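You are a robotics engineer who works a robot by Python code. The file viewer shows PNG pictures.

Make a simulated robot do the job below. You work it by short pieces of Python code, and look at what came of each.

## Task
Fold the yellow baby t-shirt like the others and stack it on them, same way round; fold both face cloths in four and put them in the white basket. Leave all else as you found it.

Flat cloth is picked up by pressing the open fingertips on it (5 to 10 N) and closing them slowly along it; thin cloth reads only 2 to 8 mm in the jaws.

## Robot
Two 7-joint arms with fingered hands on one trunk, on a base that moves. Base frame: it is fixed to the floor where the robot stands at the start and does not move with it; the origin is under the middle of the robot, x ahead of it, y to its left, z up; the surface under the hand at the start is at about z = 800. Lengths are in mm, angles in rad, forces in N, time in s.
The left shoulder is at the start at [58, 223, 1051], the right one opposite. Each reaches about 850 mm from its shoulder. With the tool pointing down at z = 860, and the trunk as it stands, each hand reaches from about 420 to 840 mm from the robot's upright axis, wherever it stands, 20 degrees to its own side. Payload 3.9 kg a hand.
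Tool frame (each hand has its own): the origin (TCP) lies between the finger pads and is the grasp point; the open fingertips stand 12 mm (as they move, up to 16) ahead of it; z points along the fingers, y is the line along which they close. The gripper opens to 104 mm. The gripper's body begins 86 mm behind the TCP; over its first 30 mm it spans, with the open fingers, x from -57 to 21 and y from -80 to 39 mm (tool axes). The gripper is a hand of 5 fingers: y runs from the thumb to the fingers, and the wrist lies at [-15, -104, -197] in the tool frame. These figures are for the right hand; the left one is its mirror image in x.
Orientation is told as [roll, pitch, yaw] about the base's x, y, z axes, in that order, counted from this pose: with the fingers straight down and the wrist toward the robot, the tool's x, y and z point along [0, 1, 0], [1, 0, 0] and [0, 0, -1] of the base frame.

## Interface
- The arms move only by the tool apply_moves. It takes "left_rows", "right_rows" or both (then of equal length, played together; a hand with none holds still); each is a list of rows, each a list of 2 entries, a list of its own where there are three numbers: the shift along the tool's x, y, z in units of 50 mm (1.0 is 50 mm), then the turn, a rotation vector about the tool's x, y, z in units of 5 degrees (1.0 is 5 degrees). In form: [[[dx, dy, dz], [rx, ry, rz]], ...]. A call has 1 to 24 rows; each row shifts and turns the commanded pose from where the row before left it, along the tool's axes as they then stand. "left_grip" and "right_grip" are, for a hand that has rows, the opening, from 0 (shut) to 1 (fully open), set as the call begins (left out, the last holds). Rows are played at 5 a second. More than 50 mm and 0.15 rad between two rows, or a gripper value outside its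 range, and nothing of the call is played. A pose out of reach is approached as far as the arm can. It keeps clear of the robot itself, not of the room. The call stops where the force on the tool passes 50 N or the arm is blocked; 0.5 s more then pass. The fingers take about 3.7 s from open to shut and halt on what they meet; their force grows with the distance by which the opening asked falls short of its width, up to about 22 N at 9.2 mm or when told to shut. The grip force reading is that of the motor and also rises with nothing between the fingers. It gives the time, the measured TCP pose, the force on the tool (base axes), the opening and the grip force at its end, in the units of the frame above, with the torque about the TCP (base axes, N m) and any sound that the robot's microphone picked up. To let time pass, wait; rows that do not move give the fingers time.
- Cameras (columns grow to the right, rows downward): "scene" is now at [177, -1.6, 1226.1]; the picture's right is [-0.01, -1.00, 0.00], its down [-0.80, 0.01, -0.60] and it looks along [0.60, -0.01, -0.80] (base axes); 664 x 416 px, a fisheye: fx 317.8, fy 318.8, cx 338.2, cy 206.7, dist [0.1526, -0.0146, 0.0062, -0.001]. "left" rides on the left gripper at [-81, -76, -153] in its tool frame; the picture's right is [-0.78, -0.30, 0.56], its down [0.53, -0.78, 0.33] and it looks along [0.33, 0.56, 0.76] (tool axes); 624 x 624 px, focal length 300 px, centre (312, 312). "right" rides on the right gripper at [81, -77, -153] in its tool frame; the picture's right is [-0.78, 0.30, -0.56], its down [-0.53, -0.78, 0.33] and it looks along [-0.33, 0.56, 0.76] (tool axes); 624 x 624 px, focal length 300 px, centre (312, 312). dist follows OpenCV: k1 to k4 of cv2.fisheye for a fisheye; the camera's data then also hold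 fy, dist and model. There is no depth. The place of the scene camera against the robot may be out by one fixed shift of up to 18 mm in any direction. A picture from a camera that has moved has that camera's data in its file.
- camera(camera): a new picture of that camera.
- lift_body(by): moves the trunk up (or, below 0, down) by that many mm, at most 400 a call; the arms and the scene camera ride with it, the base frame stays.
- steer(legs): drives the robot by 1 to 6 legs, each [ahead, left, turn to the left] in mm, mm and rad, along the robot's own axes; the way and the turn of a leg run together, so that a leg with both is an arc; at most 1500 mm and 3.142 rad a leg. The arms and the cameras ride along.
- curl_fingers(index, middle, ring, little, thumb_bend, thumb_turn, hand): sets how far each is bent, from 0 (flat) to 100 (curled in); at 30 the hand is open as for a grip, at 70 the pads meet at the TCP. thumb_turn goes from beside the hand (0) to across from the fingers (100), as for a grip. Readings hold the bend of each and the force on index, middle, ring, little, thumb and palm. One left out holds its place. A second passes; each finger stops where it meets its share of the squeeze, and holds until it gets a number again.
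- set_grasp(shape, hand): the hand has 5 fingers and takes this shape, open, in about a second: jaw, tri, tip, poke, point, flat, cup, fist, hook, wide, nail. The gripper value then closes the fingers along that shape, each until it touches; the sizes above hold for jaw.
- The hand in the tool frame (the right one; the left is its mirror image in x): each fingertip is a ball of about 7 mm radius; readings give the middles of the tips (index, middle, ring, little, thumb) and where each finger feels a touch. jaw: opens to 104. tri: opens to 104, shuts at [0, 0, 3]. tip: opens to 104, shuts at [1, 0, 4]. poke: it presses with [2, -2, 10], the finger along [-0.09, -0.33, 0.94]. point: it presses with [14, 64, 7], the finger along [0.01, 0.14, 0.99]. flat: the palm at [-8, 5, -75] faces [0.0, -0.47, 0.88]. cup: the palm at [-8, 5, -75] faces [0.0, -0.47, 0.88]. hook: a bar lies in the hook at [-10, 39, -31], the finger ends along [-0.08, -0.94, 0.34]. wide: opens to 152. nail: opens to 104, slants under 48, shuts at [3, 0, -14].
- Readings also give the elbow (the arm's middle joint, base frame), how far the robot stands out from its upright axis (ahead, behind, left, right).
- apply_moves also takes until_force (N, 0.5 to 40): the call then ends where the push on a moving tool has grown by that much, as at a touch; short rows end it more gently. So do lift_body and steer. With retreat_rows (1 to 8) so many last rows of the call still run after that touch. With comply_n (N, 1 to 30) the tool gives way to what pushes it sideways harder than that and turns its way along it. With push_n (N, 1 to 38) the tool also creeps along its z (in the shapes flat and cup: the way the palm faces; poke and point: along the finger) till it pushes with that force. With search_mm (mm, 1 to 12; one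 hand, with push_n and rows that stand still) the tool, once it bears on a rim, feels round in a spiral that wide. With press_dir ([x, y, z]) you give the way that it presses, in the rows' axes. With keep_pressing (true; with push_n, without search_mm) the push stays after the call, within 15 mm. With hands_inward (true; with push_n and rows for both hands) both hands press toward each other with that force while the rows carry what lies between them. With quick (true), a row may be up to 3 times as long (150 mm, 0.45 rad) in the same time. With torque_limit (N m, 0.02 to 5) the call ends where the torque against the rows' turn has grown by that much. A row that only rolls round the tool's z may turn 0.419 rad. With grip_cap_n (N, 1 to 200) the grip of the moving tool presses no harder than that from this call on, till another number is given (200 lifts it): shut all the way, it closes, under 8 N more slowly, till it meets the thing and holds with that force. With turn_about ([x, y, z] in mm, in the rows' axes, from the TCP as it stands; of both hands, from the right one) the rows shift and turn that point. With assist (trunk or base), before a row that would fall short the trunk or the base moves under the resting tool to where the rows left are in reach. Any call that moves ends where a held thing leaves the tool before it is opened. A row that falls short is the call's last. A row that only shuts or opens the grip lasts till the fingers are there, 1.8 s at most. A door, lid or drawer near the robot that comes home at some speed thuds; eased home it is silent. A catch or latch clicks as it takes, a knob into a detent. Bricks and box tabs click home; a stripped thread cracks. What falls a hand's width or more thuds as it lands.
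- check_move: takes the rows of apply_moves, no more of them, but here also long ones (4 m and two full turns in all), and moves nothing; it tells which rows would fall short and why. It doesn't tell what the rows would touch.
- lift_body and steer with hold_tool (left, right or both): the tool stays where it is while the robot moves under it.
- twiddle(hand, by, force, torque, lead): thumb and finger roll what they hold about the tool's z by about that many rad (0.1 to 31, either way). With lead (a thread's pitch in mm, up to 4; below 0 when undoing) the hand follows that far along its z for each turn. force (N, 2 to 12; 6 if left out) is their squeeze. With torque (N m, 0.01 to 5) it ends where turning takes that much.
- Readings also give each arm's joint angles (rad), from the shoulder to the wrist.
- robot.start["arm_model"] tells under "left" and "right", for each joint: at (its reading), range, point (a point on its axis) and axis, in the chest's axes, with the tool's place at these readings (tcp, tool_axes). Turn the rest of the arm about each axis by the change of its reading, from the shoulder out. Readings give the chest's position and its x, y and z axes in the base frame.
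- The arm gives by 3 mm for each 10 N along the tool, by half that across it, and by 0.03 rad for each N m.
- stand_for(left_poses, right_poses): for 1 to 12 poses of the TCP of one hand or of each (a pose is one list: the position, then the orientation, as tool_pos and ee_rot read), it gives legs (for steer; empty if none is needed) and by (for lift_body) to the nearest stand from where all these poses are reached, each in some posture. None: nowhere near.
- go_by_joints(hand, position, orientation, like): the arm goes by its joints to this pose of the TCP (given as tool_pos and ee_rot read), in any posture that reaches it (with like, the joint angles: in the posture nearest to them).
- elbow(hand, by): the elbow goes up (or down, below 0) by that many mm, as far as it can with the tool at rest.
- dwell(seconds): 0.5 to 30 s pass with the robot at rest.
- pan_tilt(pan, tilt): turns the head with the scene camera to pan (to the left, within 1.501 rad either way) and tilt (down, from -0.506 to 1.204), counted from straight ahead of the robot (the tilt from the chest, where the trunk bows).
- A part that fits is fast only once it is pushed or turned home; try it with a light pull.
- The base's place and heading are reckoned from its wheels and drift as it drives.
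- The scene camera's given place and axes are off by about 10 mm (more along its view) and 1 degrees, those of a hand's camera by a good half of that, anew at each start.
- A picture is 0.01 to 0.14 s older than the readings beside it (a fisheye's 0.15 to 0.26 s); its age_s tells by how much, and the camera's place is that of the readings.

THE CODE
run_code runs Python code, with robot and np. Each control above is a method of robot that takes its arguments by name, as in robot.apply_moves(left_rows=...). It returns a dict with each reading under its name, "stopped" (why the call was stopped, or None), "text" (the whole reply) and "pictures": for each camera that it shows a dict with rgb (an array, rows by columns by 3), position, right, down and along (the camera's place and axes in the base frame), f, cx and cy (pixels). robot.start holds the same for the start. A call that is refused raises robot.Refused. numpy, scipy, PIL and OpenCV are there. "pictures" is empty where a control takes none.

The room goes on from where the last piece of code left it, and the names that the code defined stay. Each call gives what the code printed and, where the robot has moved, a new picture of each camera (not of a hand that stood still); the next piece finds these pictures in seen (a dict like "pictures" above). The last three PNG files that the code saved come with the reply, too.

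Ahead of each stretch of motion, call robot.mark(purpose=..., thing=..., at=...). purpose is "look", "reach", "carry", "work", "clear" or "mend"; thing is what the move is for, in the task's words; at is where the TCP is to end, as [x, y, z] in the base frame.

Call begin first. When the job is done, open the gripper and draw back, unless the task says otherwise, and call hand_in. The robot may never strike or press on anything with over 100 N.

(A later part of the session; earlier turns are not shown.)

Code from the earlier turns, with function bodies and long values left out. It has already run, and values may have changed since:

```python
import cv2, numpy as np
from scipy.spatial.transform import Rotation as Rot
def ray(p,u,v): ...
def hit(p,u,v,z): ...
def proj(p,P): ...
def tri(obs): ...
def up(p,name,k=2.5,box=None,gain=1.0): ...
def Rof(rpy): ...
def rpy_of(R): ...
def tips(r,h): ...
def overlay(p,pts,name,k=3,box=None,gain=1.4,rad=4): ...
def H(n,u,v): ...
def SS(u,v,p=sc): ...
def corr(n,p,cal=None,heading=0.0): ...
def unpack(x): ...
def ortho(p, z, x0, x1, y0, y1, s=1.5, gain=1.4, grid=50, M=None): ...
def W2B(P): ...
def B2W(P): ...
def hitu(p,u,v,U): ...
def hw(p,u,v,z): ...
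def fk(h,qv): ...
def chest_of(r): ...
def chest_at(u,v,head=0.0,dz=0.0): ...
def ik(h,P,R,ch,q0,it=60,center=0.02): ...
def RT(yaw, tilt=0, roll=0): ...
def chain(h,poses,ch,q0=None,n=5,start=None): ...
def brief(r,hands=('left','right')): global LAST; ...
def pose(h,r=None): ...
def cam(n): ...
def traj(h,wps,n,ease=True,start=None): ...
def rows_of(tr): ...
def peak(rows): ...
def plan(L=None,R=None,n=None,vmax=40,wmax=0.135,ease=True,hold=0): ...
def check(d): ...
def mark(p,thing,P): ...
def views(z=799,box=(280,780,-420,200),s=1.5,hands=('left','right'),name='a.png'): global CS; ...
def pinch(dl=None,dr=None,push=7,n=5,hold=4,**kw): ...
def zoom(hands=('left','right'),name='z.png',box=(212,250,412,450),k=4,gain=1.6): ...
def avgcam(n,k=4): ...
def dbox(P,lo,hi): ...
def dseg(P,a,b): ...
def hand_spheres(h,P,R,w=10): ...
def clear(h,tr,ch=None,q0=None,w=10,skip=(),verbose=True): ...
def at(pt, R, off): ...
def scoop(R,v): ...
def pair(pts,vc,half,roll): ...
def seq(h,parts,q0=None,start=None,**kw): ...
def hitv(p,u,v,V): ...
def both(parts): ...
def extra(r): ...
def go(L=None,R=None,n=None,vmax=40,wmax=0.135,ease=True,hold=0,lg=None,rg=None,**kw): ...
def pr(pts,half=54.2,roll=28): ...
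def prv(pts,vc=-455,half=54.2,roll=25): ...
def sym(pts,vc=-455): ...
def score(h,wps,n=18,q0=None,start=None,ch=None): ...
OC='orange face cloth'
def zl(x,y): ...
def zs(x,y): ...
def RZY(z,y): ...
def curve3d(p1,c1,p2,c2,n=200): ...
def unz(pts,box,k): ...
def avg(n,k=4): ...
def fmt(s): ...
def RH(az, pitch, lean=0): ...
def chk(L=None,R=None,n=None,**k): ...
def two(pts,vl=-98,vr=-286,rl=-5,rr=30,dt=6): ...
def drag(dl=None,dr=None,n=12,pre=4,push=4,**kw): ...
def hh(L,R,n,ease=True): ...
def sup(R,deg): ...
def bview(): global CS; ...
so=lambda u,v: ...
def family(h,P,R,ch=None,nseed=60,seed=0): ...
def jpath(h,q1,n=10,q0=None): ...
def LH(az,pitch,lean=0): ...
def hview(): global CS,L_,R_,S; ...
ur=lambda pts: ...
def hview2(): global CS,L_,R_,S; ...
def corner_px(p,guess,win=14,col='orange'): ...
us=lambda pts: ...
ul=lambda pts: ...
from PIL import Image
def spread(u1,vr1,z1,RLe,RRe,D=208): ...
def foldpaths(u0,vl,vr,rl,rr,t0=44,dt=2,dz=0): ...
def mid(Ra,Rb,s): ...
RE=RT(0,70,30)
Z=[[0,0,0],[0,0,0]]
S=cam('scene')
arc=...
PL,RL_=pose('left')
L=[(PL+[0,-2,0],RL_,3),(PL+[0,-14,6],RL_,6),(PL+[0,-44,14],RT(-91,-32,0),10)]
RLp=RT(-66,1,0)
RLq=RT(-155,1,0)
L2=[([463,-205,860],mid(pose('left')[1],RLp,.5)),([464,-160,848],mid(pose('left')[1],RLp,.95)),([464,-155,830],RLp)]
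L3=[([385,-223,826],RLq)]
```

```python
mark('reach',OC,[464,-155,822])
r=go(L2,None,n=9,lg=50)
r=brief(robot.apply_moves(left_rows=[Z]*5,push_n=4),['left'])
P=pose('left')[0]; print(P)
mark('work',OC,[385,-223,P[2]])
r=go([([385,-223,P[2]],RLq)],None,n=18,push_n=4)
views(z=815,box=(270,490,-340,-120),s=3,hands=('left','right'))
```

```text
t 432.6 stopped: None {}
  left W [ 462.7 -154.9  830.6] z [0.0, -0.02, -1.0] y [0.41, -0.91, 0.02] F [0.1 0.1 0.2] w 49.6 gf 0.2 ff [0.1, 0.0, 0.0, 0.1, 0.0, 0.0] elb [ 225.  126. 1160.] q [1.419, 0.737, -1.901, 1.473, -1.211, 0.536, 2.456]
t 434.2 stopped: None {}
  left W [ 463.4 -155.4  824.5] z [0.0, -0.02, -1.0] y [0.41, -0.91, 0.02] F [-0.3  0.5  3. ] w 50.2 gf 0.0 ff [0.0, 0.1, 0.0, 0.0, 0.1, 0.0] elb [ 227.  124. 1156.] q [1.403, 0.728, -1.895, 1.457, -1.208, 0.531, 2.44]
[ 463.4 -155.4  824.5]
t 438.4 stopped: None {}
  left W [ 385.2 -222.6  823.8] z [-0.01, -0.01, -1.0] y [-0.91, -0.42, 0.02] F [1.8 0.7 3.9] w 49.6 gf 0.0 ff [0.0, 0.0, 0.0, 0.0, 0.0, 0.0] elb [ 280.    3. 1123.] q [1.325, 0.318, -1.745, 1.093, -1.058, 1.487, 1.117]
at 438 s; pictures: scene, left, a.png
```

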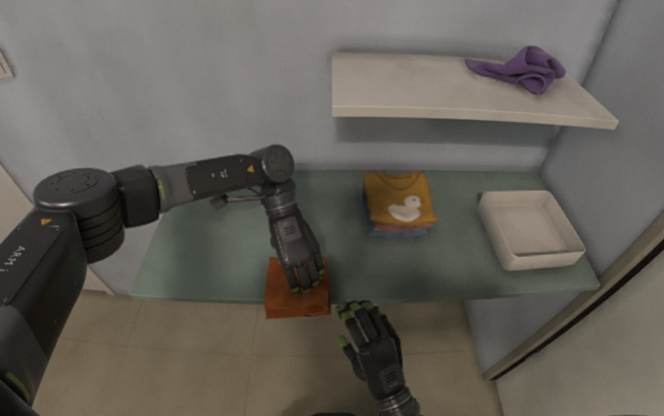

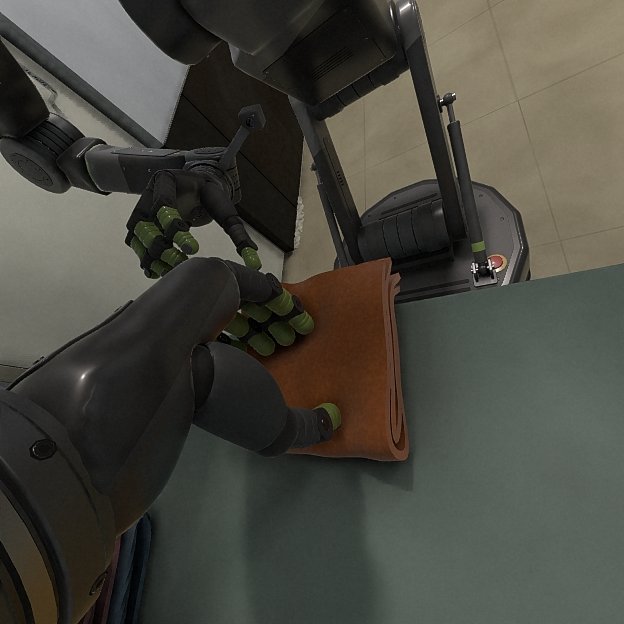

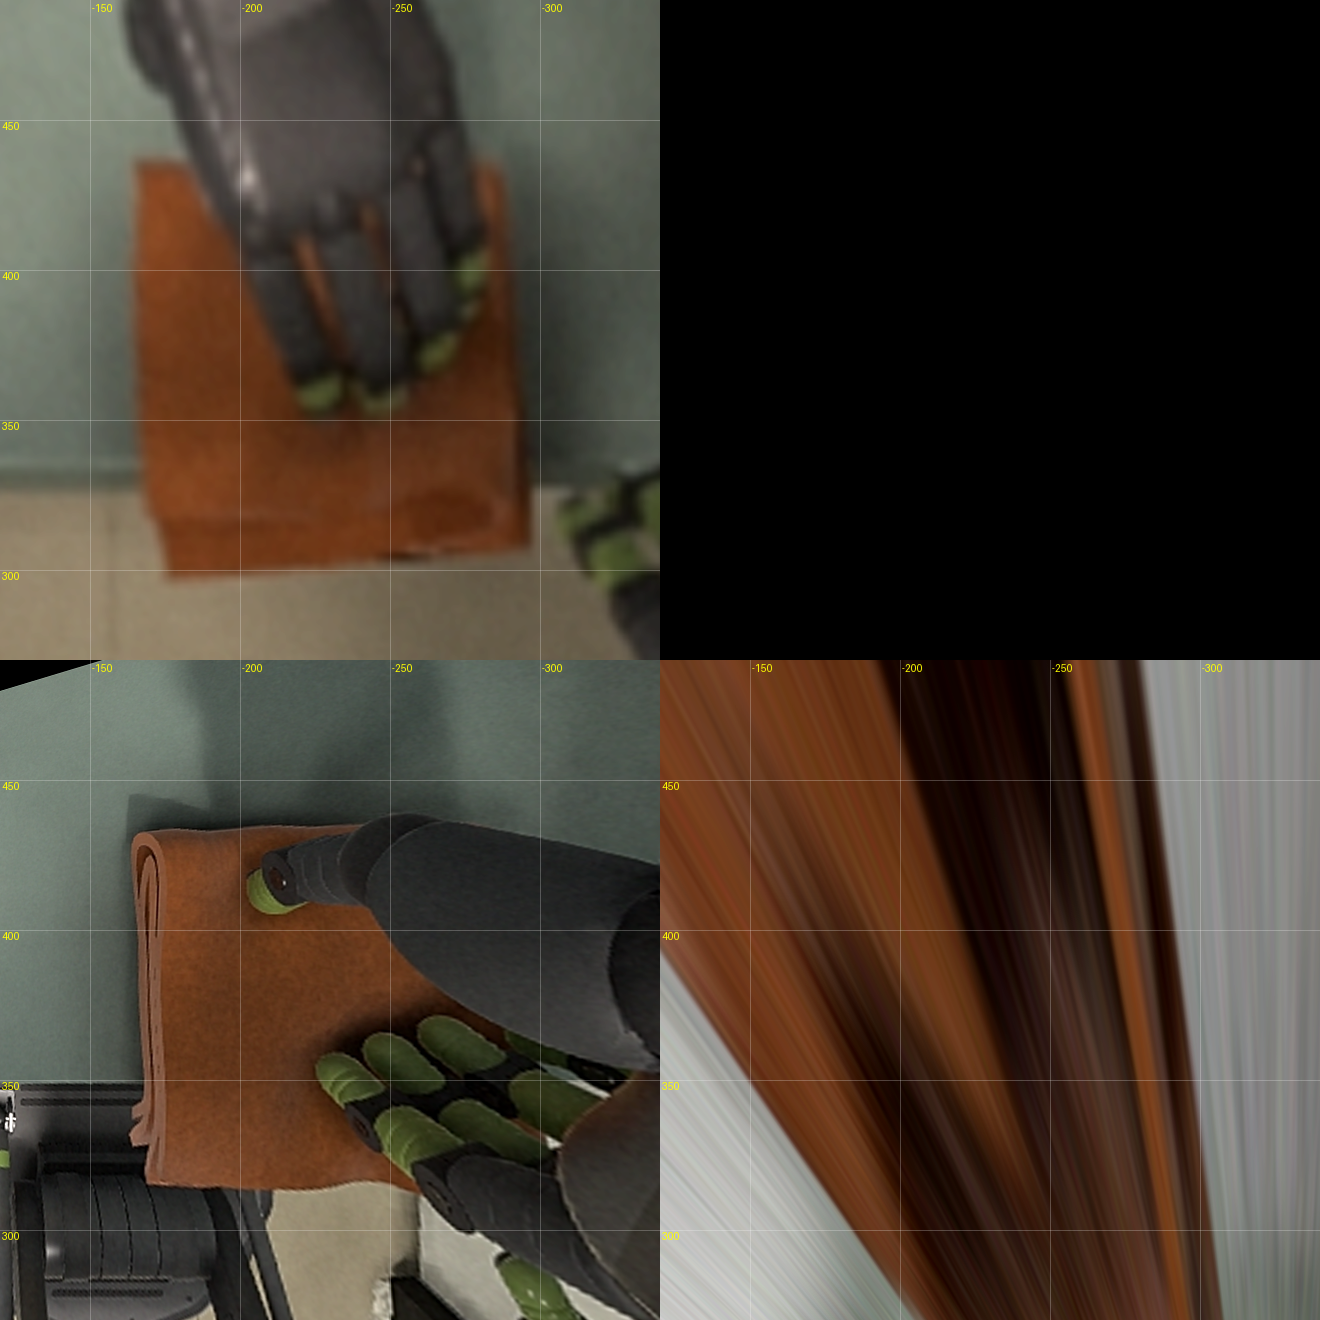

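```python
R_=avg('right',3); L_=cam('left'); S=avg('scene',2)
pts=[W2B(p) for p in ([343,-230,800],[343,-230,780],[310,-230,800],[310,-230,780],[310,-230,820],[330,-230,808])]
overlay(R_,pts,'z.png',k=3.5,box=(0,230,400,500),gain=1.8)
```

```text
at 438 s; pictures: z.png
```

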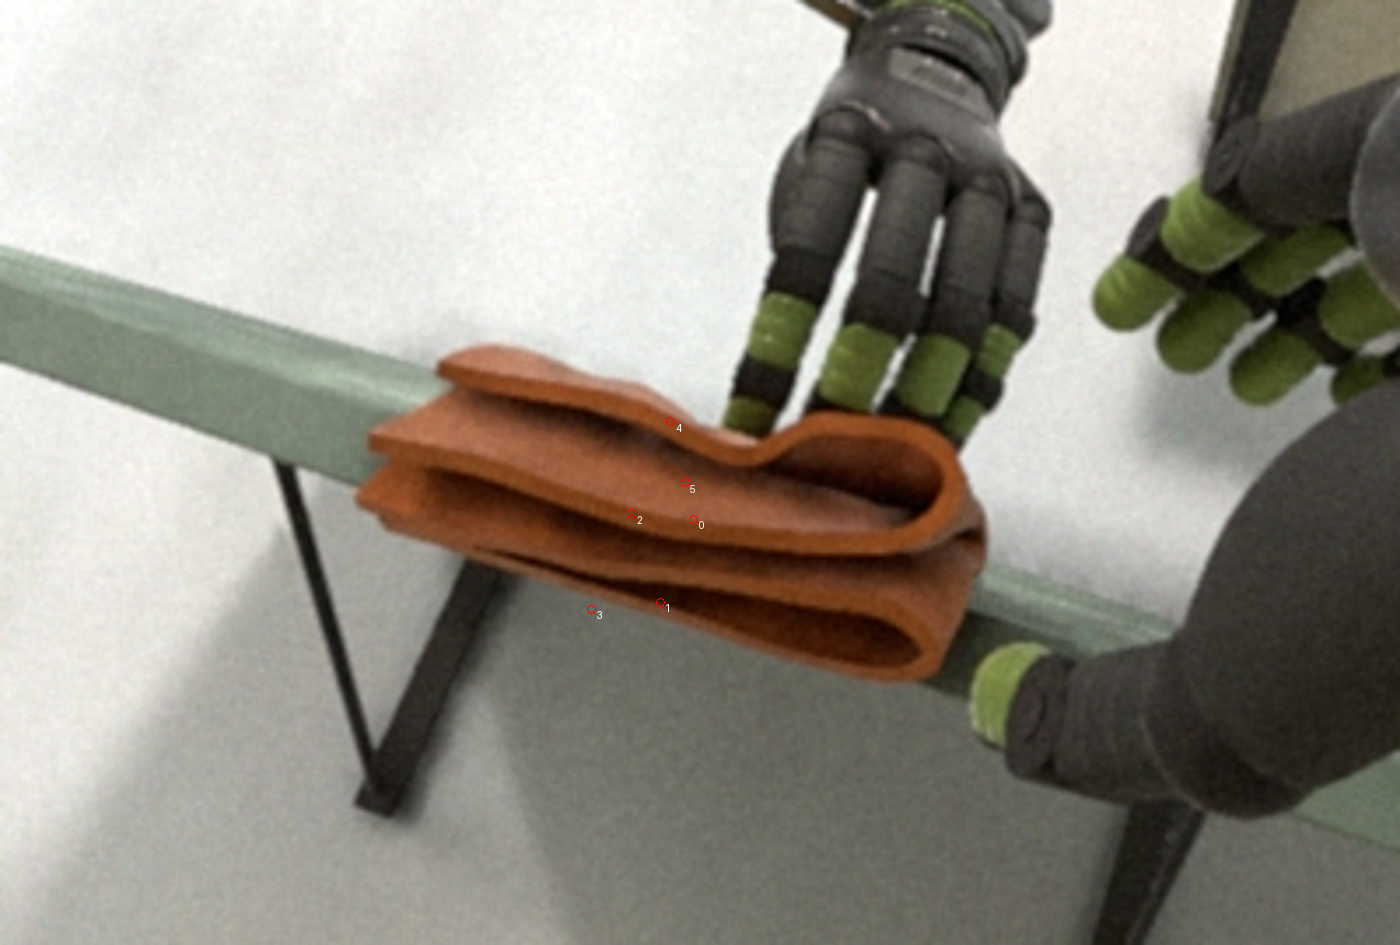

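```python
RLw=LH(-98,8,-3); PLw=[400,-40,960]
Ra=pose('left')[1]
La=[([387,-221,845],Ra,2),([400,-170,880],mid(Ra,RLw,.17),6),([405,-110,910],mid(Ra,RLw,.45),12)]
Lb=[(PLw,RLw)]
vc=-228
Ra_=[([280,vc-60,812],RE,4),([296,vc-28,806],RE,8),([338,vc,807],RE,12)]
s=score('left',La,12); print(fmt(s)); print(fmt(score('left',Lb,12,q0=s[4],start=(np.array(La[-1][0],float),La[-1][1]))))
both([(La,Ra_,12)]); print(hh(La,Ra_,12),chk(La,Ra_,12))
print(np.degrees((Rot.from_matrix(Ra).inv()*Rot.from_matrix(RLw)).magnitude()))
```

```text
([2.6, 0.09, 0.14, 0.0], [1.22, 0.49, -1.64, 0.55, -0.38, 1.85, 1.62])
([4.5, 0.12, 0.15, 0.0], [1.03, 1.25, -1.6, 1.5, 0.22, 0.82, 2.44])
left ik (np.float64(0.0), 12) margin (np.float64(0.14), 'j6', 10) {'counter': (37, 'thb2', 0)} elbow end [ 252.   56. 1102.]
right ik (np.float64(0.0), 12) margin (np.float64(0.54), 'j7', 12) {'counter': (22, 'thb2', 12)} elbow end [  61. -596.  901.]
(66, 'pip', 'tcp', 0) every row is in reach
156.96283276945135
at 438 s; pictures: scene
```

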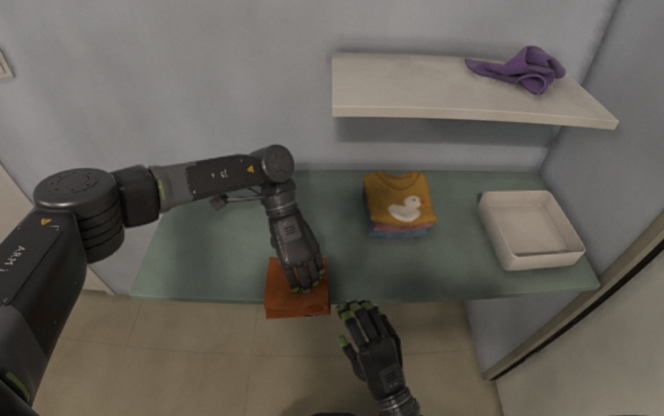

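```python
La=[([387,-221,845],Ra,2),([400,-170,880],RT(-135,3,-3),6),([405,-100,905],RT(-95,8,-12),12)]
s=score('left',La,12); print(fmt(s)); print(fmt(score('left',Lb,14,q0=s[4],start=(np.array(La[-1][0],float),La[-1][1]))))
h_=hh(La,Ra_,12); c=chk(La,Ra_,12); print(h_,c)
assert h_[0]>30 and c.startswith('every') and s[2]>.2
mark('reach',OC,[338,vc,807])
r=go(La,Ra_,n=12,ease=False,hold=1,rg=72)
R_=avg('right',3); overlay(R_,[],'z.png',k=3.5,box=(100,230,500,500),gain=1.8)
views(z=815,box=(270,490,-340,-120),s=3,hands=())
```

```text
([2.1, 0.08, 0.5, 0.0], [1.38, 0.82, -1.66, 1.3, -0.8, 1.26, 1.78])
([3.6, 0.08, 0.54, 0.0], [0.98, 1.25, -1.54, 1.5, 0.19, 0.82, 2.46])
(66, 'pip', 'tcp', 0) every row is in reach
t 441.7 stopped: None {}
  left W [404.6 -99.8 903.1] z [-0.22, -0.12, -0.97] y [-0.09, -0.99, 0.14] F [ 0.9 -0.1  0.1] w 50.2 gf 0.0 ff [0.0, 0.1, 0.0, 0.0, 0.0, 0.0] elb [ 206.  147. 1158.] q [1.375, 0.824, -1.649, 1.312, -0.81, 1.258, 1.787]
  right W [ 338.4 -226.6  807.3] z [0.81, 0.5, -0.29] y [0.34, -0.0, 0.94] F [-0.9 -0.   0.2] w 71.0 gf 0.0 ff [0.0, 0.0, 0.0, 0.0, 0.0, 0.0] elb [  62. -596.  901.] q [0.284, 0.274, -1.405, 1.372, -1.909, -1.1, 2.459]
at 442 s; pictures: scene, right, left, z.png, a.png
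```

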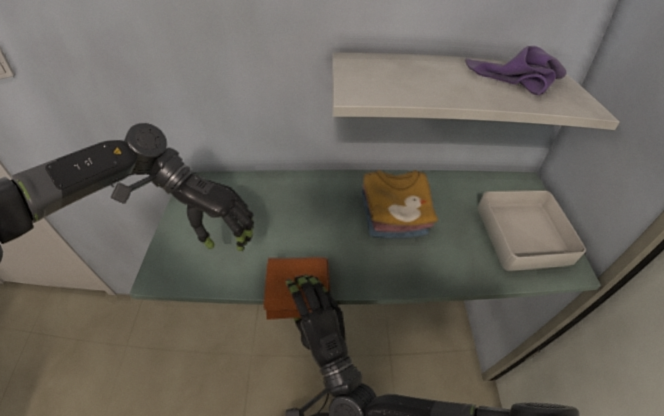

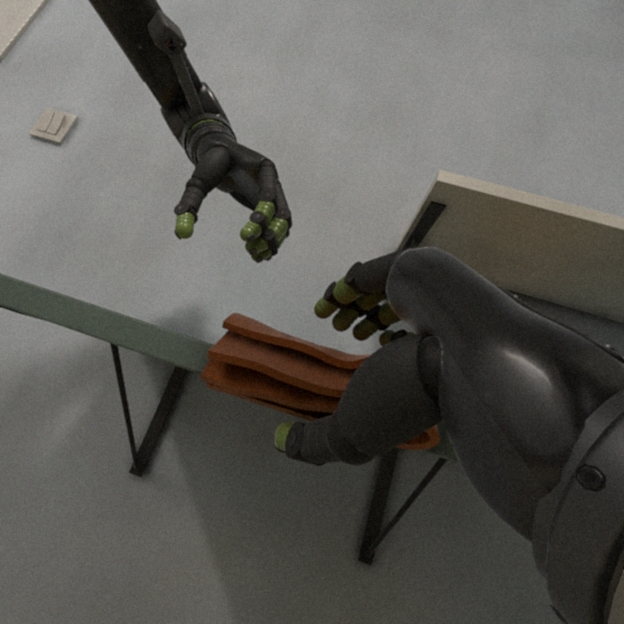

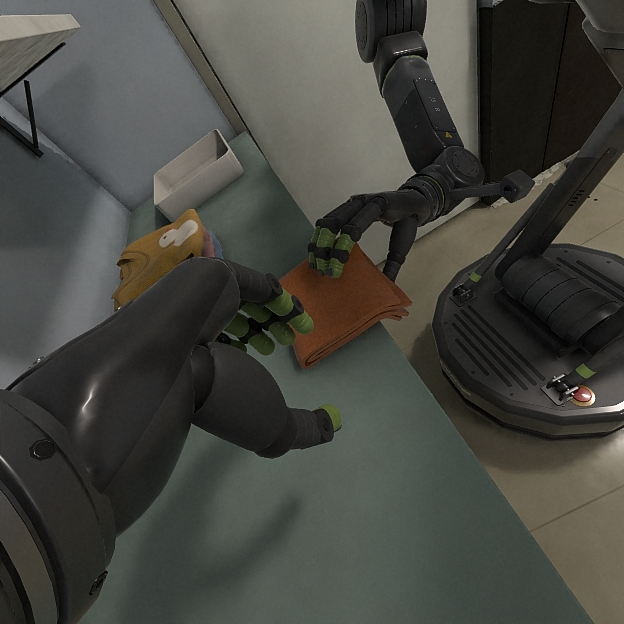

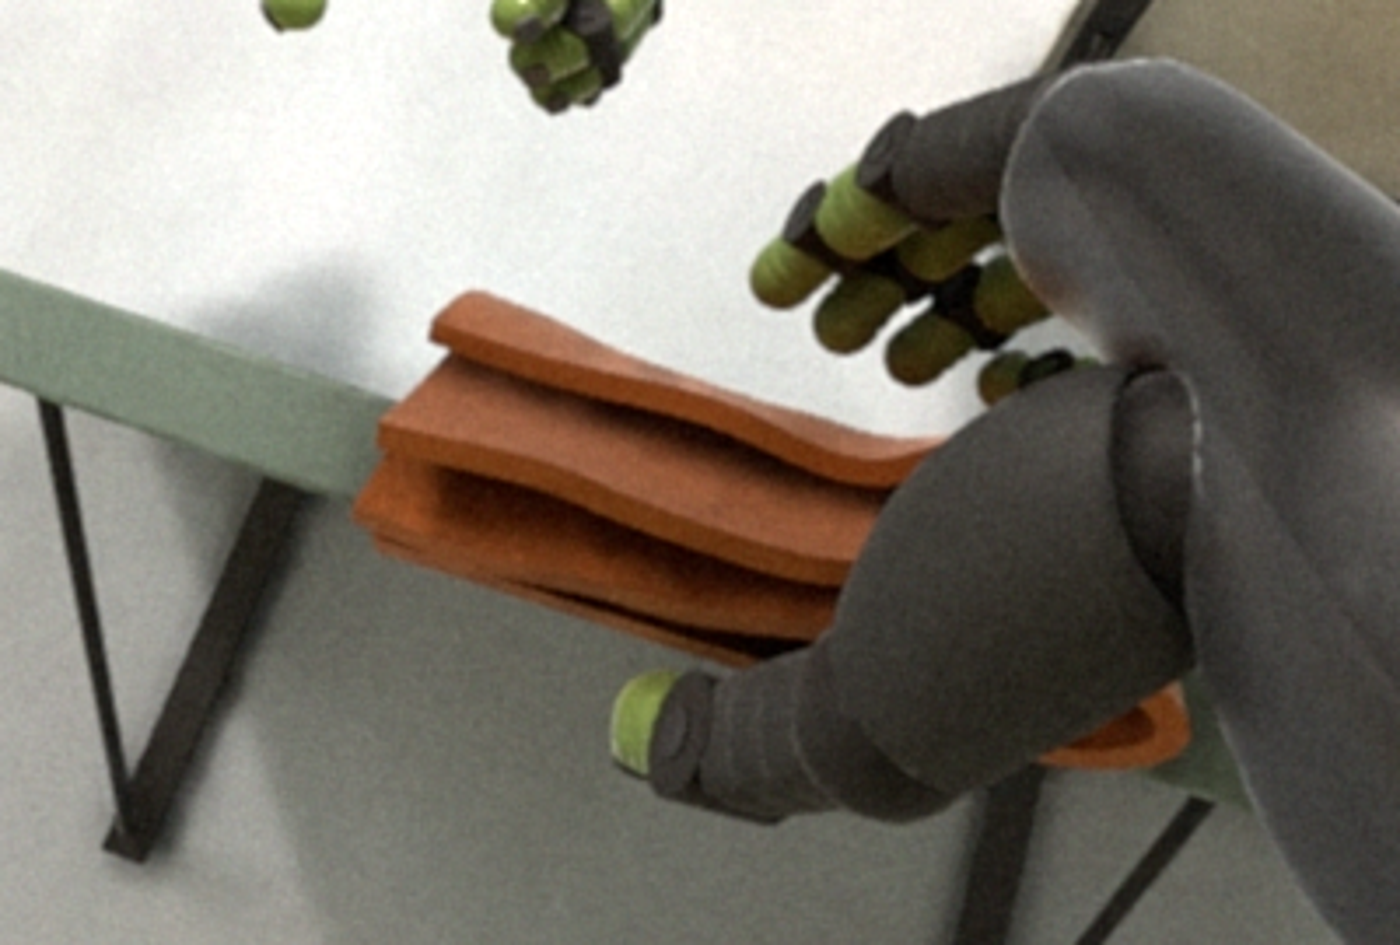

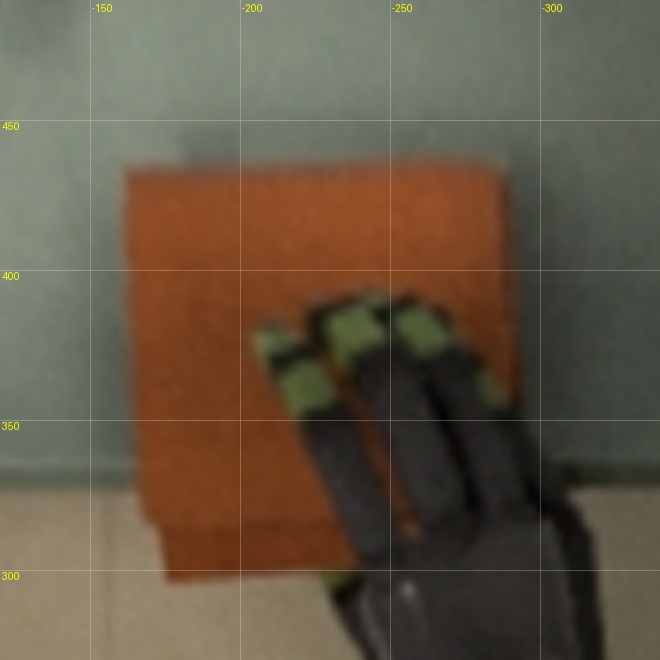

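```python
r=go(None,[([332,-226,817],RE)],n=12,ease=False,hold=3,rg=0)
R_=avg('right',3); L_=cam('left')
W=Image.new('RGB',(1500,800)); W.paste(overlay(R_,[],None,k=3,box=(150,230,450,497),gain=1.8),(0,0)); W.paste(overlay(L_,[],None,k=4,box=(280,190,430,390),gain=1.6),(900,0)); W.save('z.png')
```

```text
t 445.2 stopped: None {}
  right W [ 331.9 -225.2  818.9] z [0.81, 0.5, -0.29] y [0.34, 0.0, 0.94] F [0.4 0.  4.5] w 0.0 gf 22.4 ff [0.0, 0.0, 0.0, 0.1, 0.0, 0.0] elb [  58. -601.  901.] q [0.272, 0.291, -1.4, 1.436, -1.897, -1.082, 2.409]
at 445 s; pictures: scene, right, z.png
```

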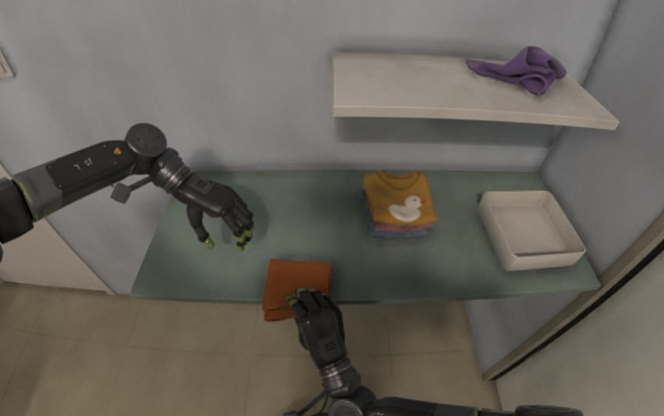

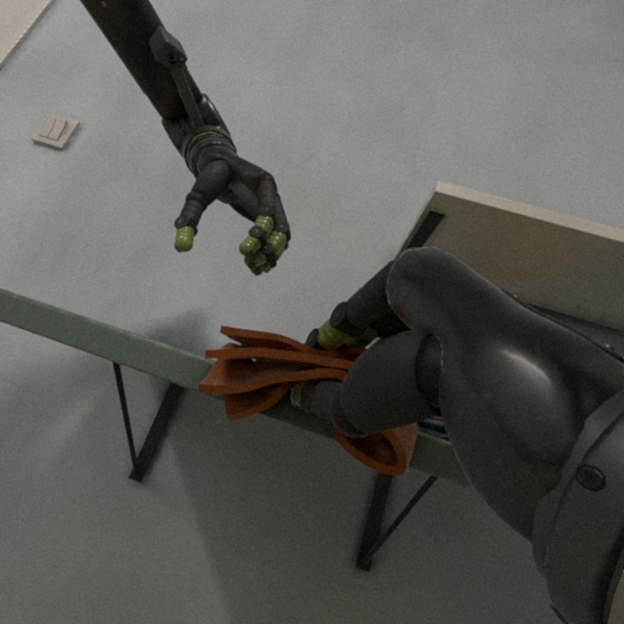

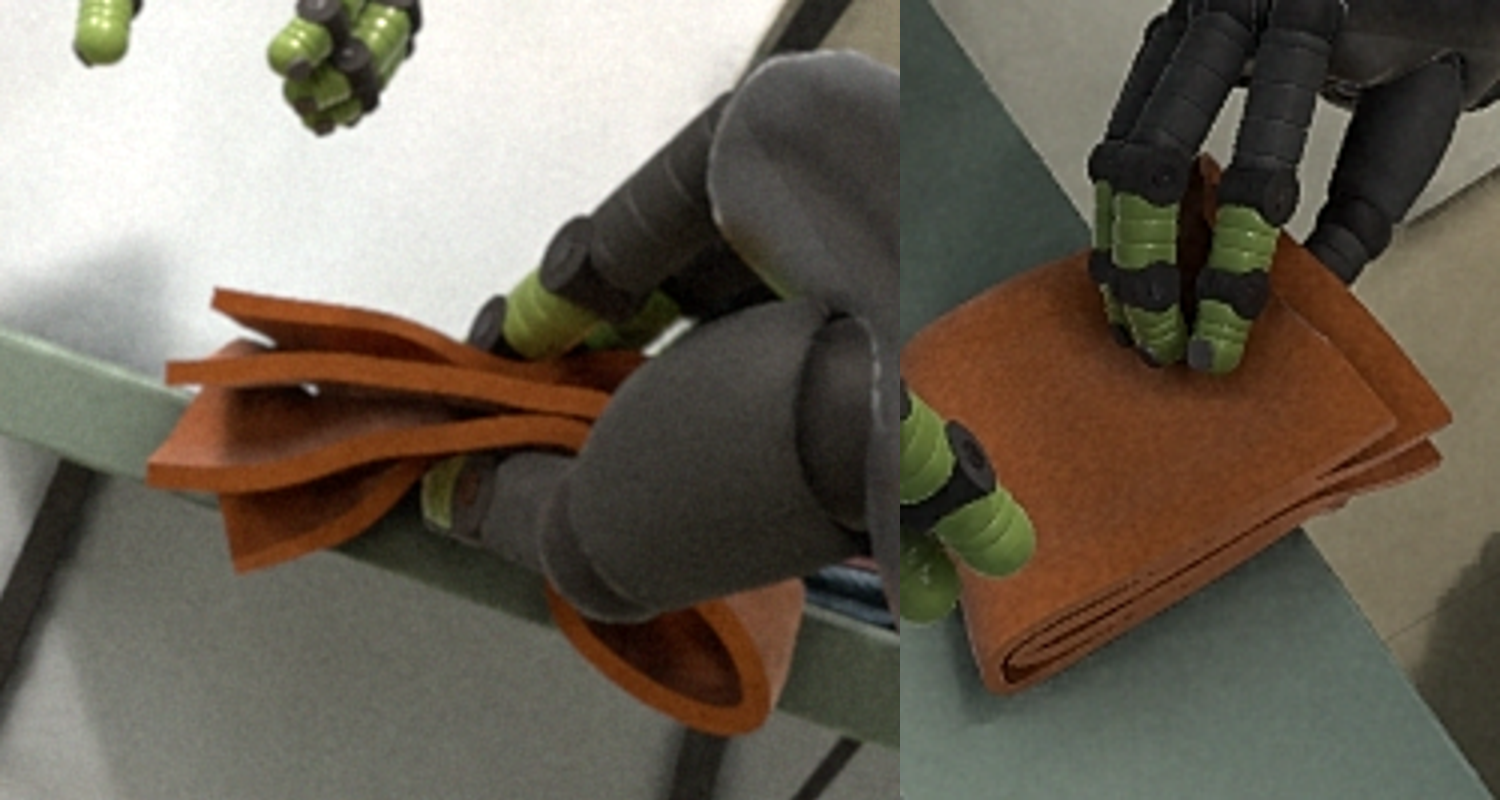

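```python
Rc=[([338,-232,860],RT(0,68,30)),([360,-290,935],RT(0,62,29)),([420,-520,975],RT(0,55,27)),([495,-764,975],RT(0,48,25))]
both([(Lb,Rc,22)]); print(hh(Lb,Rc,22),chk(Lb,Rc,22))
d=plan(Lb,Rc,22); print([peak(x) for x in d.values()])
Rd=[([522,-764,915],RT(0,45,25)),([515,-764,880],RT(0,42,25)),([498,-764,853],RT(0,38,25)),([482,-764,836],RT(0,34,25))]
seq('right',[(Rc,22),(Rd,12)])
```

```text
left ik (np.float64(0.0), 22) margin (np.float64(0.54), 'j7', 22) {} elbow end [  73.  227. 1139.]
right ik (np.float64(16.0), 22) margin (np.float64(0.0), 'j7', 16) {'side': (11, 'wrist', 22), 'counter': (28, 'thb2', 0)} elbow end [  62. -840. 1218.]
(99, 'tcp', 'tcp', 3) every row is in reach
[(np.float64(4.419663965617603), np.float64(0.09846792420977299)), (np.float64(36.43114291270392), np.float64(0.036574117653814193))]
right ik (np.float64(16.0), 22) margin (np.float64(0.0), 'j7', 16) {'side': (11, 'wrist', 22), 'counter': (28, 'thb2', 0)} elbow end [  62. -840. 1218.]
    q [1.87, 1.33, -2.57, 1.5, -1.76, -0.71, 3.0]
right ik (np.float64(17.8), 8) margin (np.float64(0.0), 'j3', 0) {'side': (11, 'wrist', 0), 'counter': (31, 'thb2', 12), 'basket': (-5, 'thb', 12)} elbow end [ 123. -815. 1183.]
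    q [1.52, 1.12, -2.56, 1.28, -1.66, -0.77, 3.0]
at 445 s; pictures: scene
```

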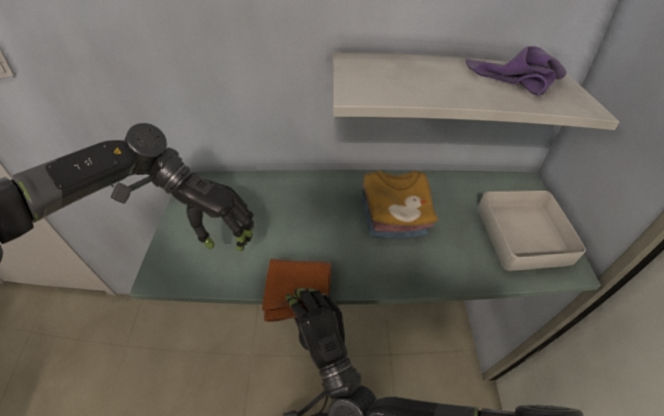

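```python
for P,R in [([495,-764,975],RT(0,48,25)),([482,-764,836],RT(0,34,25)),([482,-764,836],RT(0,34,12)),([420,-520,975],RT(0,55,27))]:
    print(P); family('right',np.array(P,float),R,nseed=80)
```

```text
4, 1.4, 2.28, -0.57, -1.12]
   [238.0, -564.0, 1020.0] [0.96, 0.06, 1.48, 1.4, 0.6, -1.77, -1.28]
   [1.0, -805.0, 1042.0] [0.06, 1.03, -0.03, 1.4, 2.65, -0.48, -1.35]
   [269.0, -566.0, 1074.0] [1.17, 0.07, 1.72, 1.4, 0.3, -1.87, -1.48]
   [13.0, -835.0, 1114.0] [0.24, 1.28, -0.53, 1.4, -2.75, -0.46, -1.99]
   [31.0, -843.0, 1157.0] [0.76, 1.39, -1.24, 1.4, -2.31, -0.56, -2.27]
   [289.0, -595.0, 1157.0] [1.45, 0.16, 2.07, 1.4, -0.16, -1.89, -1.82]
   [43.0, -843.0, 1176.0] [1.18, 1.39, -1.74, 1.4, -2.15, -0.62, -2.36]
   [288.0, -615.0, 1189.0] [1.56, 0.23, 2.21, 1.4, -0.36, -1.86, -1.96]
   [82.0, -663.0, 933.0] [0.34, 0.4, 0.68, 1.4, -1.69, 1.13, 2.25]
   [173.0, -590.0, 958.0] [0.66, 0.14, 1.11, 1.4, -2.14, 1.53, 2.1]
   [12.0, -761.0, 986.0] [0.11, 0.79, 0.24, 1.4, -1.08, 0.66, 2.13]
   [228.0, -566.0, 1008.0] [0.91, 0.07, 1.41, 1.4, -2.47, 1.74, 1.91]
   [1.0, -801.0, 1036.0] [0.06, 1.01, 0.0, 1.4, -0.57, 0.49, 1.84]
   [1.0, -814.0, 1058.0] [0.07, 1.09, -0.11, 1.4, -0.3, 0.45, 1.66]
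   [262.0, -564.0, 1059.0] [1.11, 0.06, 1.66, 1.4, -2.75, 1.85, 1.72]
   [2.0, -818.0, 1068.0] [0.08, 1.13, -0.17, 1.4, -0.18, 0.44, 1.57]
   [7.0, -830.0, 1095.0] [0.15, 1.22, -0.35, 1.4, 0.16, 0.44, 1.32]
   [17.0, -838.0, 1126.0] [0.34, 1.32, -0.68, 1.4, 0.53, 0.48, 1.06]
   [25.0, -842.0, 1146.0] [0.57, 1.37, -0.99, 1.4, 0.73, 0.53, 0.93]
   [36.0, -843.0, 1166.0] [0.95, 1.39, -1.46, 1.4, 0.91, 0.59, 0.83]
   [46.0, -843.0, 1182.0] [1.3, 1.39, -1.89, 1.4, 1.04, 0.64, 0.76]
   [67.0, -838.0, 1209.0] [1.74, 1.32, -2.46, 1.4, 1.24, 0.75, 0.68]
   [266.0, -669.0, 1245.0] [1.76, 0.42, 2.49, 1.4, 2.41, 1.71, 0.93]
   [110.0, -820.0, 1248.0] [-1.15, 2.0, 0.19, 1.4, 1.52, 0.97, 0.63]
   [260.0, -678.0, 1251.0] [1.79, 0.45, 2.53, 1.4, 2.36, 1.68, 0.9]
[482, -764, 836]
   [81.0, -651.0, 927.0] [0.33, 0.36, 0.69, 1.15, 1.32, -1.15, -1.03]
   [125.0, -613.0, 933.0] [0.49, 0.22, 0.98, 1.15, 1.02, -1.35, -1.11]
   [53.0, -685.0, 935.0] [0.24, 0.48, 0.48, 1.15, 1.54, -0.99, -1.0]
   [145.0, -601.0, 941.0] [0.56, 0.18, 1.1, 1.15, 0.9, -1.42, -1.17]
   [38.0, -709.0, 947.0] [0.19, 0.58, 0.33, 1.15, 1.72, -0.87, -1.01]
   [164.0, -591.0, 952.0] [0.63, 0.15, 1.22, 1.15, 0.78, -1.49, -1.22]
   [32.0, -721.0, 954.0] [0.17, 0.63, 0.26, 1.15, 1.81, -0.82, -1.02]
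   [221.0, -580.0, 1002.0] [0.89, 0.11, 1.62, 1.15, 0.36, -1.64, -1.46]
   [23.0, -791.0, 1026.0] [0.19, 0.97, -0.32, 1.15, 2.65, -0.52, -1.39]
   [251.0, -591.0, 1049.0] [1.09, 0.15, 1.92, 1.15, 0.03, -1.68, -1.67]
   [48.0, -818.0, 1085.0] [0.48, 1.16, -0.97, 1.15, -2.8, -0.5, -1.9]
   [267.0, -618.0, 1099.0] [1.26, 0.24, 2.21, 1.15, -0.31, -1.65, -1.88]
   [68.0, -823.0, 1113.0] [0.77, 1.2, -1.43, 1.15, -2.43, -0.57, -2.12]
   [84.0, -823.0, 1130.0] [0.99, 1.2, -1.77, 1.15, -2.21, -0.63, -2.23]
   [108.0, -817.0, 1152.0] [1.26, 1.16, -2.2, 1.15, -1.96, -0.74, -2.32]
   [78.0, -653.0, 927.0] [0.32, 0.37, 0.68, 1.15, -1.81, 1.14, 2.12]
   [117.0, -619.0, 931.0] [0.46, 0.24, 0.93, 1.15, -2.07, 1.32, 2.05]
   [23.0, -748.0, 975.0] [0.15, 0.75, 0.08, 1.15, -1.1, 0.7, 2.06]
   [20.0, -770.0, 998.0] [0.15, 0.85, -0.09, 1.15, -0.84, 0.6, 1.95]
   [221.0, -580.0, 1003.0] [0.9, 0.11, 1.62, 1.15, -2.78, 1.64, 1.68]
   [21.0, -777.0, 1006.0] [0.15, 0.89, -0.16, 1.15, -0.74, 0.57, 1.89]
   [27.0, -799.0, 1039.0] [0.22, 1.02, -0.44, 1.15, -0.31, 0.5, 1.65]
   [34.0, -808.0, 1058.0] [0.3, 1.08, -0.63, 1.15, -0.05, 0.49, 1.48]
   [44.0, -816.0, 1078.0] [0.43, 1.14, -0.88, 1.15, 0.25, 0.5, 1.29]
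   [56.0, -821.0, 1097.0] [0.59, 1.18, -1.15, 1.15, 0.5, 0.53, 1.14]
   [268.0, -638.0, 1123.0] [1.35, 0.31, 2.36, 1.15, 2.66, 1.61, 1.15]
   [79.0, -823.0, 1125.0] [0.93, 1.2, -1.67, 1.15, 0.87, 0.61, 0.94]
   [267.0, -648.0, 1133.0] [1.38, 0.35, 2.43, 1.15, 2.58, 1.58, 1.11]
   [98.0, -820.0, 1144.0] [1.17, 1.18, -2.04, 1.15, 1.09, 0.69, 0.85]
   [264.0, -660.0, 1145.0] [1.42, 0.39, 2.51, 1.15, 2.49, 1.55, 1.06]
   [125.0, -811.0, 1163.0] [1.38, 1.11, -2.43, 1.15, 1.32, 0.81, 0.79]
[482, -764, 836]
   [62.0, -621.0, 909.0] [0.26, 0.26, 0.68, 1.37, 1.12, -1.0, -0.98]
   [122.0, -568.0, 921.0] [0.46, 0.08, 1.0, 1.37, 0.86, -1.24, -1.15]
   [23.0, -675.0, 923.0] [0.13, 0.45, 0.43, 1.37, 1.34, -0.77, -0.87]
   [142.0, -555.0, 930.0] [0.53, 0.04, 1.11, 1.37, 0.78, -1.31, -1.22]
   [15.0, -692.0, 931.0] [0.1, 0.51, 0.36, 1.37, 1.4, -0.7, -0.85]
   [163.0, -544.0, 943.0] [0.62, 0.0, 1.22, 1.37, 0.68, -1.37, -1.29]
   [2.0, -725.0, 952.0] [0.05, 0.65, 0.2, 1.37, 1.56, -0.55, -0.83]
   [236.0, -532.0, 1014.0] [0.95, -0.04, 1.68, 1.37, 0.29, -1.55, -1.62]
   [7.0, -805.0, 1043.0] [0.11, 1.05, -0.38, 1.37, 2.75, -0.16, -1.53]
   [18.0, -818.0, 1071.0] [0.22, 1.15, -0.62, 1.37, -2.66, -0.16, -2.28]
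   [279.0, -564.0, 1097.0] [1.27, 0.07, 2.11, 1.37, -0.12, -1.58, -1.97]
   [38.0, -828.0, 1104.0] [0.48, 1.23, -1.04, 1.37, -2.04, -0.27, -2.75]
   [281.0, -570.0, 1107.0] [1.3, 0.09, 2.16, 1.37, -0.17, -1.57, -2.01]
   [40.0, -829.0, 1108.0] [0.53, 1.24, -1.1, 1.37, -1.99, -0.28, -2.77]
   [58.0, -831.0, 1130.0] [0.82, 1.27, -1.5, 1.37, -1.79, -0.38, -2.87]
   [92.0, -827.0, 1165.0] [1.31, 1.22, -2.18, 1.37, -1.55, -0.55, -2.91]
   [73.0, -609.0, 909.0] [0.29, 0.22, 0.74, 1.37, -2.07, 1.05, 2.13]
   [144.0, -554.0, 931.0] [0.54, 0.03, 1.12, 1.37, -2.37, 1.31, 1.92]
   [-4.0, -770.0, 994.0] [0.03, 0.85, -0.05, 1.37, -1.25, 0.33, 2.23]
   [224.0, -531.0, 999.0] [0.89, -0.04, 1.6, 1.37, -2.77, 1.52, 1.59]
   [-2.0, -784.0, 1011.0] [0.05, 0.93, -0.16, 1.37, -1.06, 0.25, 2.12]
   [2.0, -797.0, 1030.0] [0.07, 1.0, -0.28, 1.37, -0.74, 0.19, 1.89]
   [7.0, -806.0, 1045.0] [0.11, 1.06, -0.4, 1.37, -0.33, 0.16, 1.56]
   [13.0, -813.0, 1059.0] [0.16, 1.1, -0.51, 1.37, 0.1, 0.15, 1.18]
   [17.0, -817.0, 1069.0] [0.21, 1.14, -0.61, 1.37, 0.43, 0.16, 0.91]
   [27.0, -823.0, 1086.0] [0.32, 1.19, -0.8, 1.37, 0.83, 0.2, 0.58]
   [37.0, -828.0, 1103.0] [0.48, 1.23, -1.03, 1.37, 1.09, 0.27, 0.4]
   [285.0, -593.0, 1137.0] [1.4, 0.17, 2.31, 1.37, 2.82, 1.54, 1.0]
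   [71.0, -831.0, 1144.0] [1.03, 1.26, -1.78, 1.37, 1.46, 0.45, 0.24]
   [285.0, -604.0, 1148.0] [1.44, 0.2, 2.37, 1.37, 2.76, 1.52, 0.94]
   [78.0, -830.0, 1152.0] [1.14, 1.25, -1.94, 1.37, 1.51, 0.49, 0.23]
   [280.0, -634.0, 1175.0] [1.53, 0.31, 2.53, 1.37, 2.6, 1.45, 0.81]
   [109.0, -821.0, 1179.0] [1.47, 1.17, -2.43, 1.37, 1.68, 0.64, 0.24]
[420, -520, 975]
   [-48.0, -532.0, 882.0] [-0.1, 0.0, 0.34, 2.1, 1.27, -0.74, -0.78]
   [-10.0, -453.0, 890.0] [0.02, -0.25, 0.55, 2.1, 1.2, -1.03, -0.9]
   [-69.0, -631.0, 903.0] [-0.18, 0.32, 0.14, 2.1, 1.29, -0.4, -0.59]
   [19.0, -413.0, 904.0] [0.11, -0.38, 0.68, 2.1, 1.15, -1.19, -0.98]
   [-67.0, -698.0, 934.0] [-0.2, 0.56, -0.01, 2.1, 1.09, -0.17, -0.25]
   [-63.0, -721.0, 950.0] [-0.19, 0.65, -0.08, 2.1, 0.64, -0.09, 0.25]
   [-61.0, -729.0, 956.0] [-0.19, 0.68, -0.1, 2.1, 0.28, -0.07, 0.62]
   [-59.0, -735.0, 960.0] [-0.19, 0.7, -0.12, 2.1, -0.05, -0.07, 0.97]
   [-57.0, -740.0, 965.0] [-0.18, 0.73, -0.14, 2.1, -0.39, -0.08, 1.32]
   [-54.0, -748.0, 972.0] [-0.18, 0.76, -0.16, 2.1, -0.73, -0.1, 1.68]
   [-36.0, -782.0, 1007.0] [-0.12, 0.92, -0.32, 2.1, -1.22, -0.25, 2.27]
   [8.0, -820.0, 1072.0] [0.16, 1.16, -0.74, 2.1, -1.29, -0.54, 2.51]
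   [26.0, -827.0, 1095.0] [0.36, 1.23, -1.0, 2.1, -1.29, -0.64, 2.56]
   [44.0, -831.0, 1117.0] [0.62, 1.26, -1.3, 2.1, -1.27, -0.73, 2.6]
   [62.0, -832.0, 1138.0] [0.92, 1.27, -1.64, 2.1, -1.26, -0.82, 2.64]
   [80.0, -830.0, 1157.0] [1.19, 1.25, -1.96, 2.1, -1.24, -0.9, 2.68]
   [-20.0, -470.0, 886.0] [-0.02, -0.2, 0.5, 2.1, -1.92, 0.97, 2.27]
   [-68.0, -693.0, 931.0] [-0.2, 0.54, -0.0, 2.1, -2.01, 0.18, 2.84]
   [-63.0, -721.0, 949.0] [-0.19, 0.65, -0.07, 2.1, -2.48, 0.09, -2.92]
   [-56.0, -743.0, 967.0] [-0.18, 0.74, -0.15, 2.1, 2.63, 0.08, -1.69]
   [-37.0, -780.0, 1005.0] [-0.12, 0.91, -0.31, 2.1, 1.93, 0.24, -0.89]
   [-5.0, -812.0, 1054.0] [0.05, 1.11, -0.6, 2.1, 1.85, 0.46, -0.68]
   [30.0, -828.0, 1100.0] [0.41, 1.24, -1.06, 2.1, 1.86, 0.66, -0.57]
   [69.0, -831.0, 1145.0] [1.02, 1.27, -1.76, 2.1, 1.89, 0.85, -0.49]
at 445 s; pictures: none, as the robot has not moved
```

```python
for t1,z1,t2,z2,t3,z3 in [(48,980,33,1005,40,980),(45,970,28,985,36,975),(50,990,38,1020,42,985),(42,960,25,970,35,970)]:
    Rc=[([338,-232,865],RT(0,65,30)),([370,-310,z1],RT(0,t1,28)),([440,-540,z2],RT(0,t2,25)),([500,-764,z3],RT(0,t3,25))]
    s=score('right',Rc,22); print(fmt(s)); print('   ',fmt(score('right',Rd,12,q0=s[4],start=(np.array(Rc[-1][0],float),Rc[-1][1]))))
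c=robot.check_move(**plan(None,Rc,22)); print(c.keys()); print(c['text'][:600])
```

```text
([10.1, 0.28, 0.17, 0.0], [0.24, 1.26, -0.4, 1.42, -0.23, 0.37, 1.79])
    ([1.5, 0.06, 1.08, 0.0], [0.23, 1.02, -0.45, 1.15, -0.3, 0.5, 1.64])
([9.4, 0.31, 0.19, 0.0], [0.69, 1.38, -1.01, 1.42, 0.16, 0.35, 1.57])
    ([2.1, 0.09, 1.07, 0.0], [0.45, 1.15, -0.91, 1.15, 0.29, 0.5, 1.27])
([10.5, 0.27, 0.16, 0.0], [0.14, 1.17, -0.19, 1.43, -0.49, 0.41, 1.95])
    ([1.6, 0.06, 1.05, 0.0], [0.18, 0.95, -0.28, 1.15, -0.56, 0.54, 1.8])
([10.1, 0.34, 0.21, 0.0], [0.92, 1.39, -1.29, 1.41, 0.29, 0.36, 1.48])
    ([2.3, 0.11, 1.07, 0.0], [0.61, 1.19, -1.19, 1.15, 0.53, 0.53, 1.12])
dict_keys(['stopped', 'text', 'every row is in reach', 'right fingertips at the last pose, as now bent (base frame)', 'pictures'])
every row is in reach
right fingertips at the last pose, as now bent (base frame): [[644.0, -644.0, 969.0], [652.0, -660.0, 962.0], [655.0, -675.0, 960.0], [655.0, -694.0, 964.0], [628.0, -654.0, 954.0]]
at 445 s; pictures: scene
```

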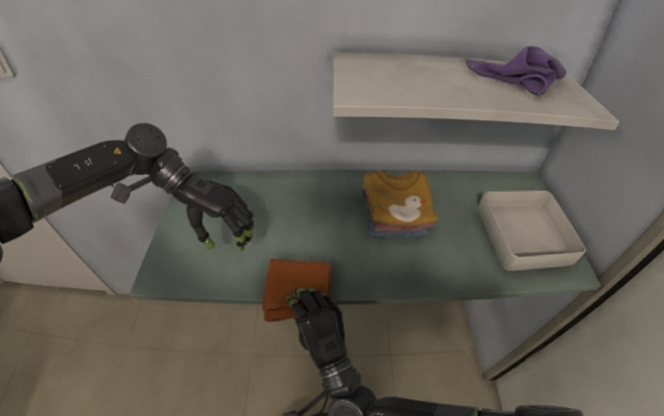

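```python
Rc=[([338,-232,865],RT(0,65,30)),([370,-310,972],RT(0,46,28)),([440,-540,992],RT(0,29,25)),([500,-764,972],RT(0,37,24))]
both([(Lb,Rc,22)]); h_=hh(Lb,Rc,22); c=chk(Lb,Rc,22); print(h_,c)
assert h_[0]>40 and c.startswith('every')
mark('carry',OC,[482,-764,836])
r=go(Lb,Rc,n=22,hold=2)
bview()
```

```text
left ik (np.float64(0.0), 22) margin (np.float64(0.54), 'j7', 22) {} elbow end [  73.  227. 1139.]
right ik (np.float64(0.0), 22) margin (np.float64(0.19), 'j4', 10) {'shelf': (48, 'knuck', 20), 'side': (14, 'wrist', 22), 'counter': (28, 'thb2', 0)} elbow end [  25. -841. 1144.]
(97, 'tcp', 'tcp', 3) every row is in reach
t 451.2 stopped: None {}
  left W [400.  -40.7 960.3] z [-0.13, -0.98, -0.15] y [0.99, -0.13, -0.05] F [ 0.  -0.3 -0.8] w 50.2 gf 0.0 ff [0.1, 0.0, 0.1, 0.1, 0.1, 0.1] elb [  72.  226. 1141.] q [0.956, 1.26, -1.508, 1.517, 0.176, 0.805, 2.466]
  right W [ 500.4 -764.6  970.2] z [0.55, 0.4, -0.73] y [0.8, -0.01, 0.6] F [-0.4 -0.  -0.3] w 0.0 gf 22.2 ff [0.0, 0.0, 0.0, 0.1, 0.0, 0.1] elb [  24. -843. 1143.] q [0.499, 1.36, -0.782, 1.44, 0.068, 0.316, 1.607]
at 451 s; pictures: scene, right, left, z.png
```

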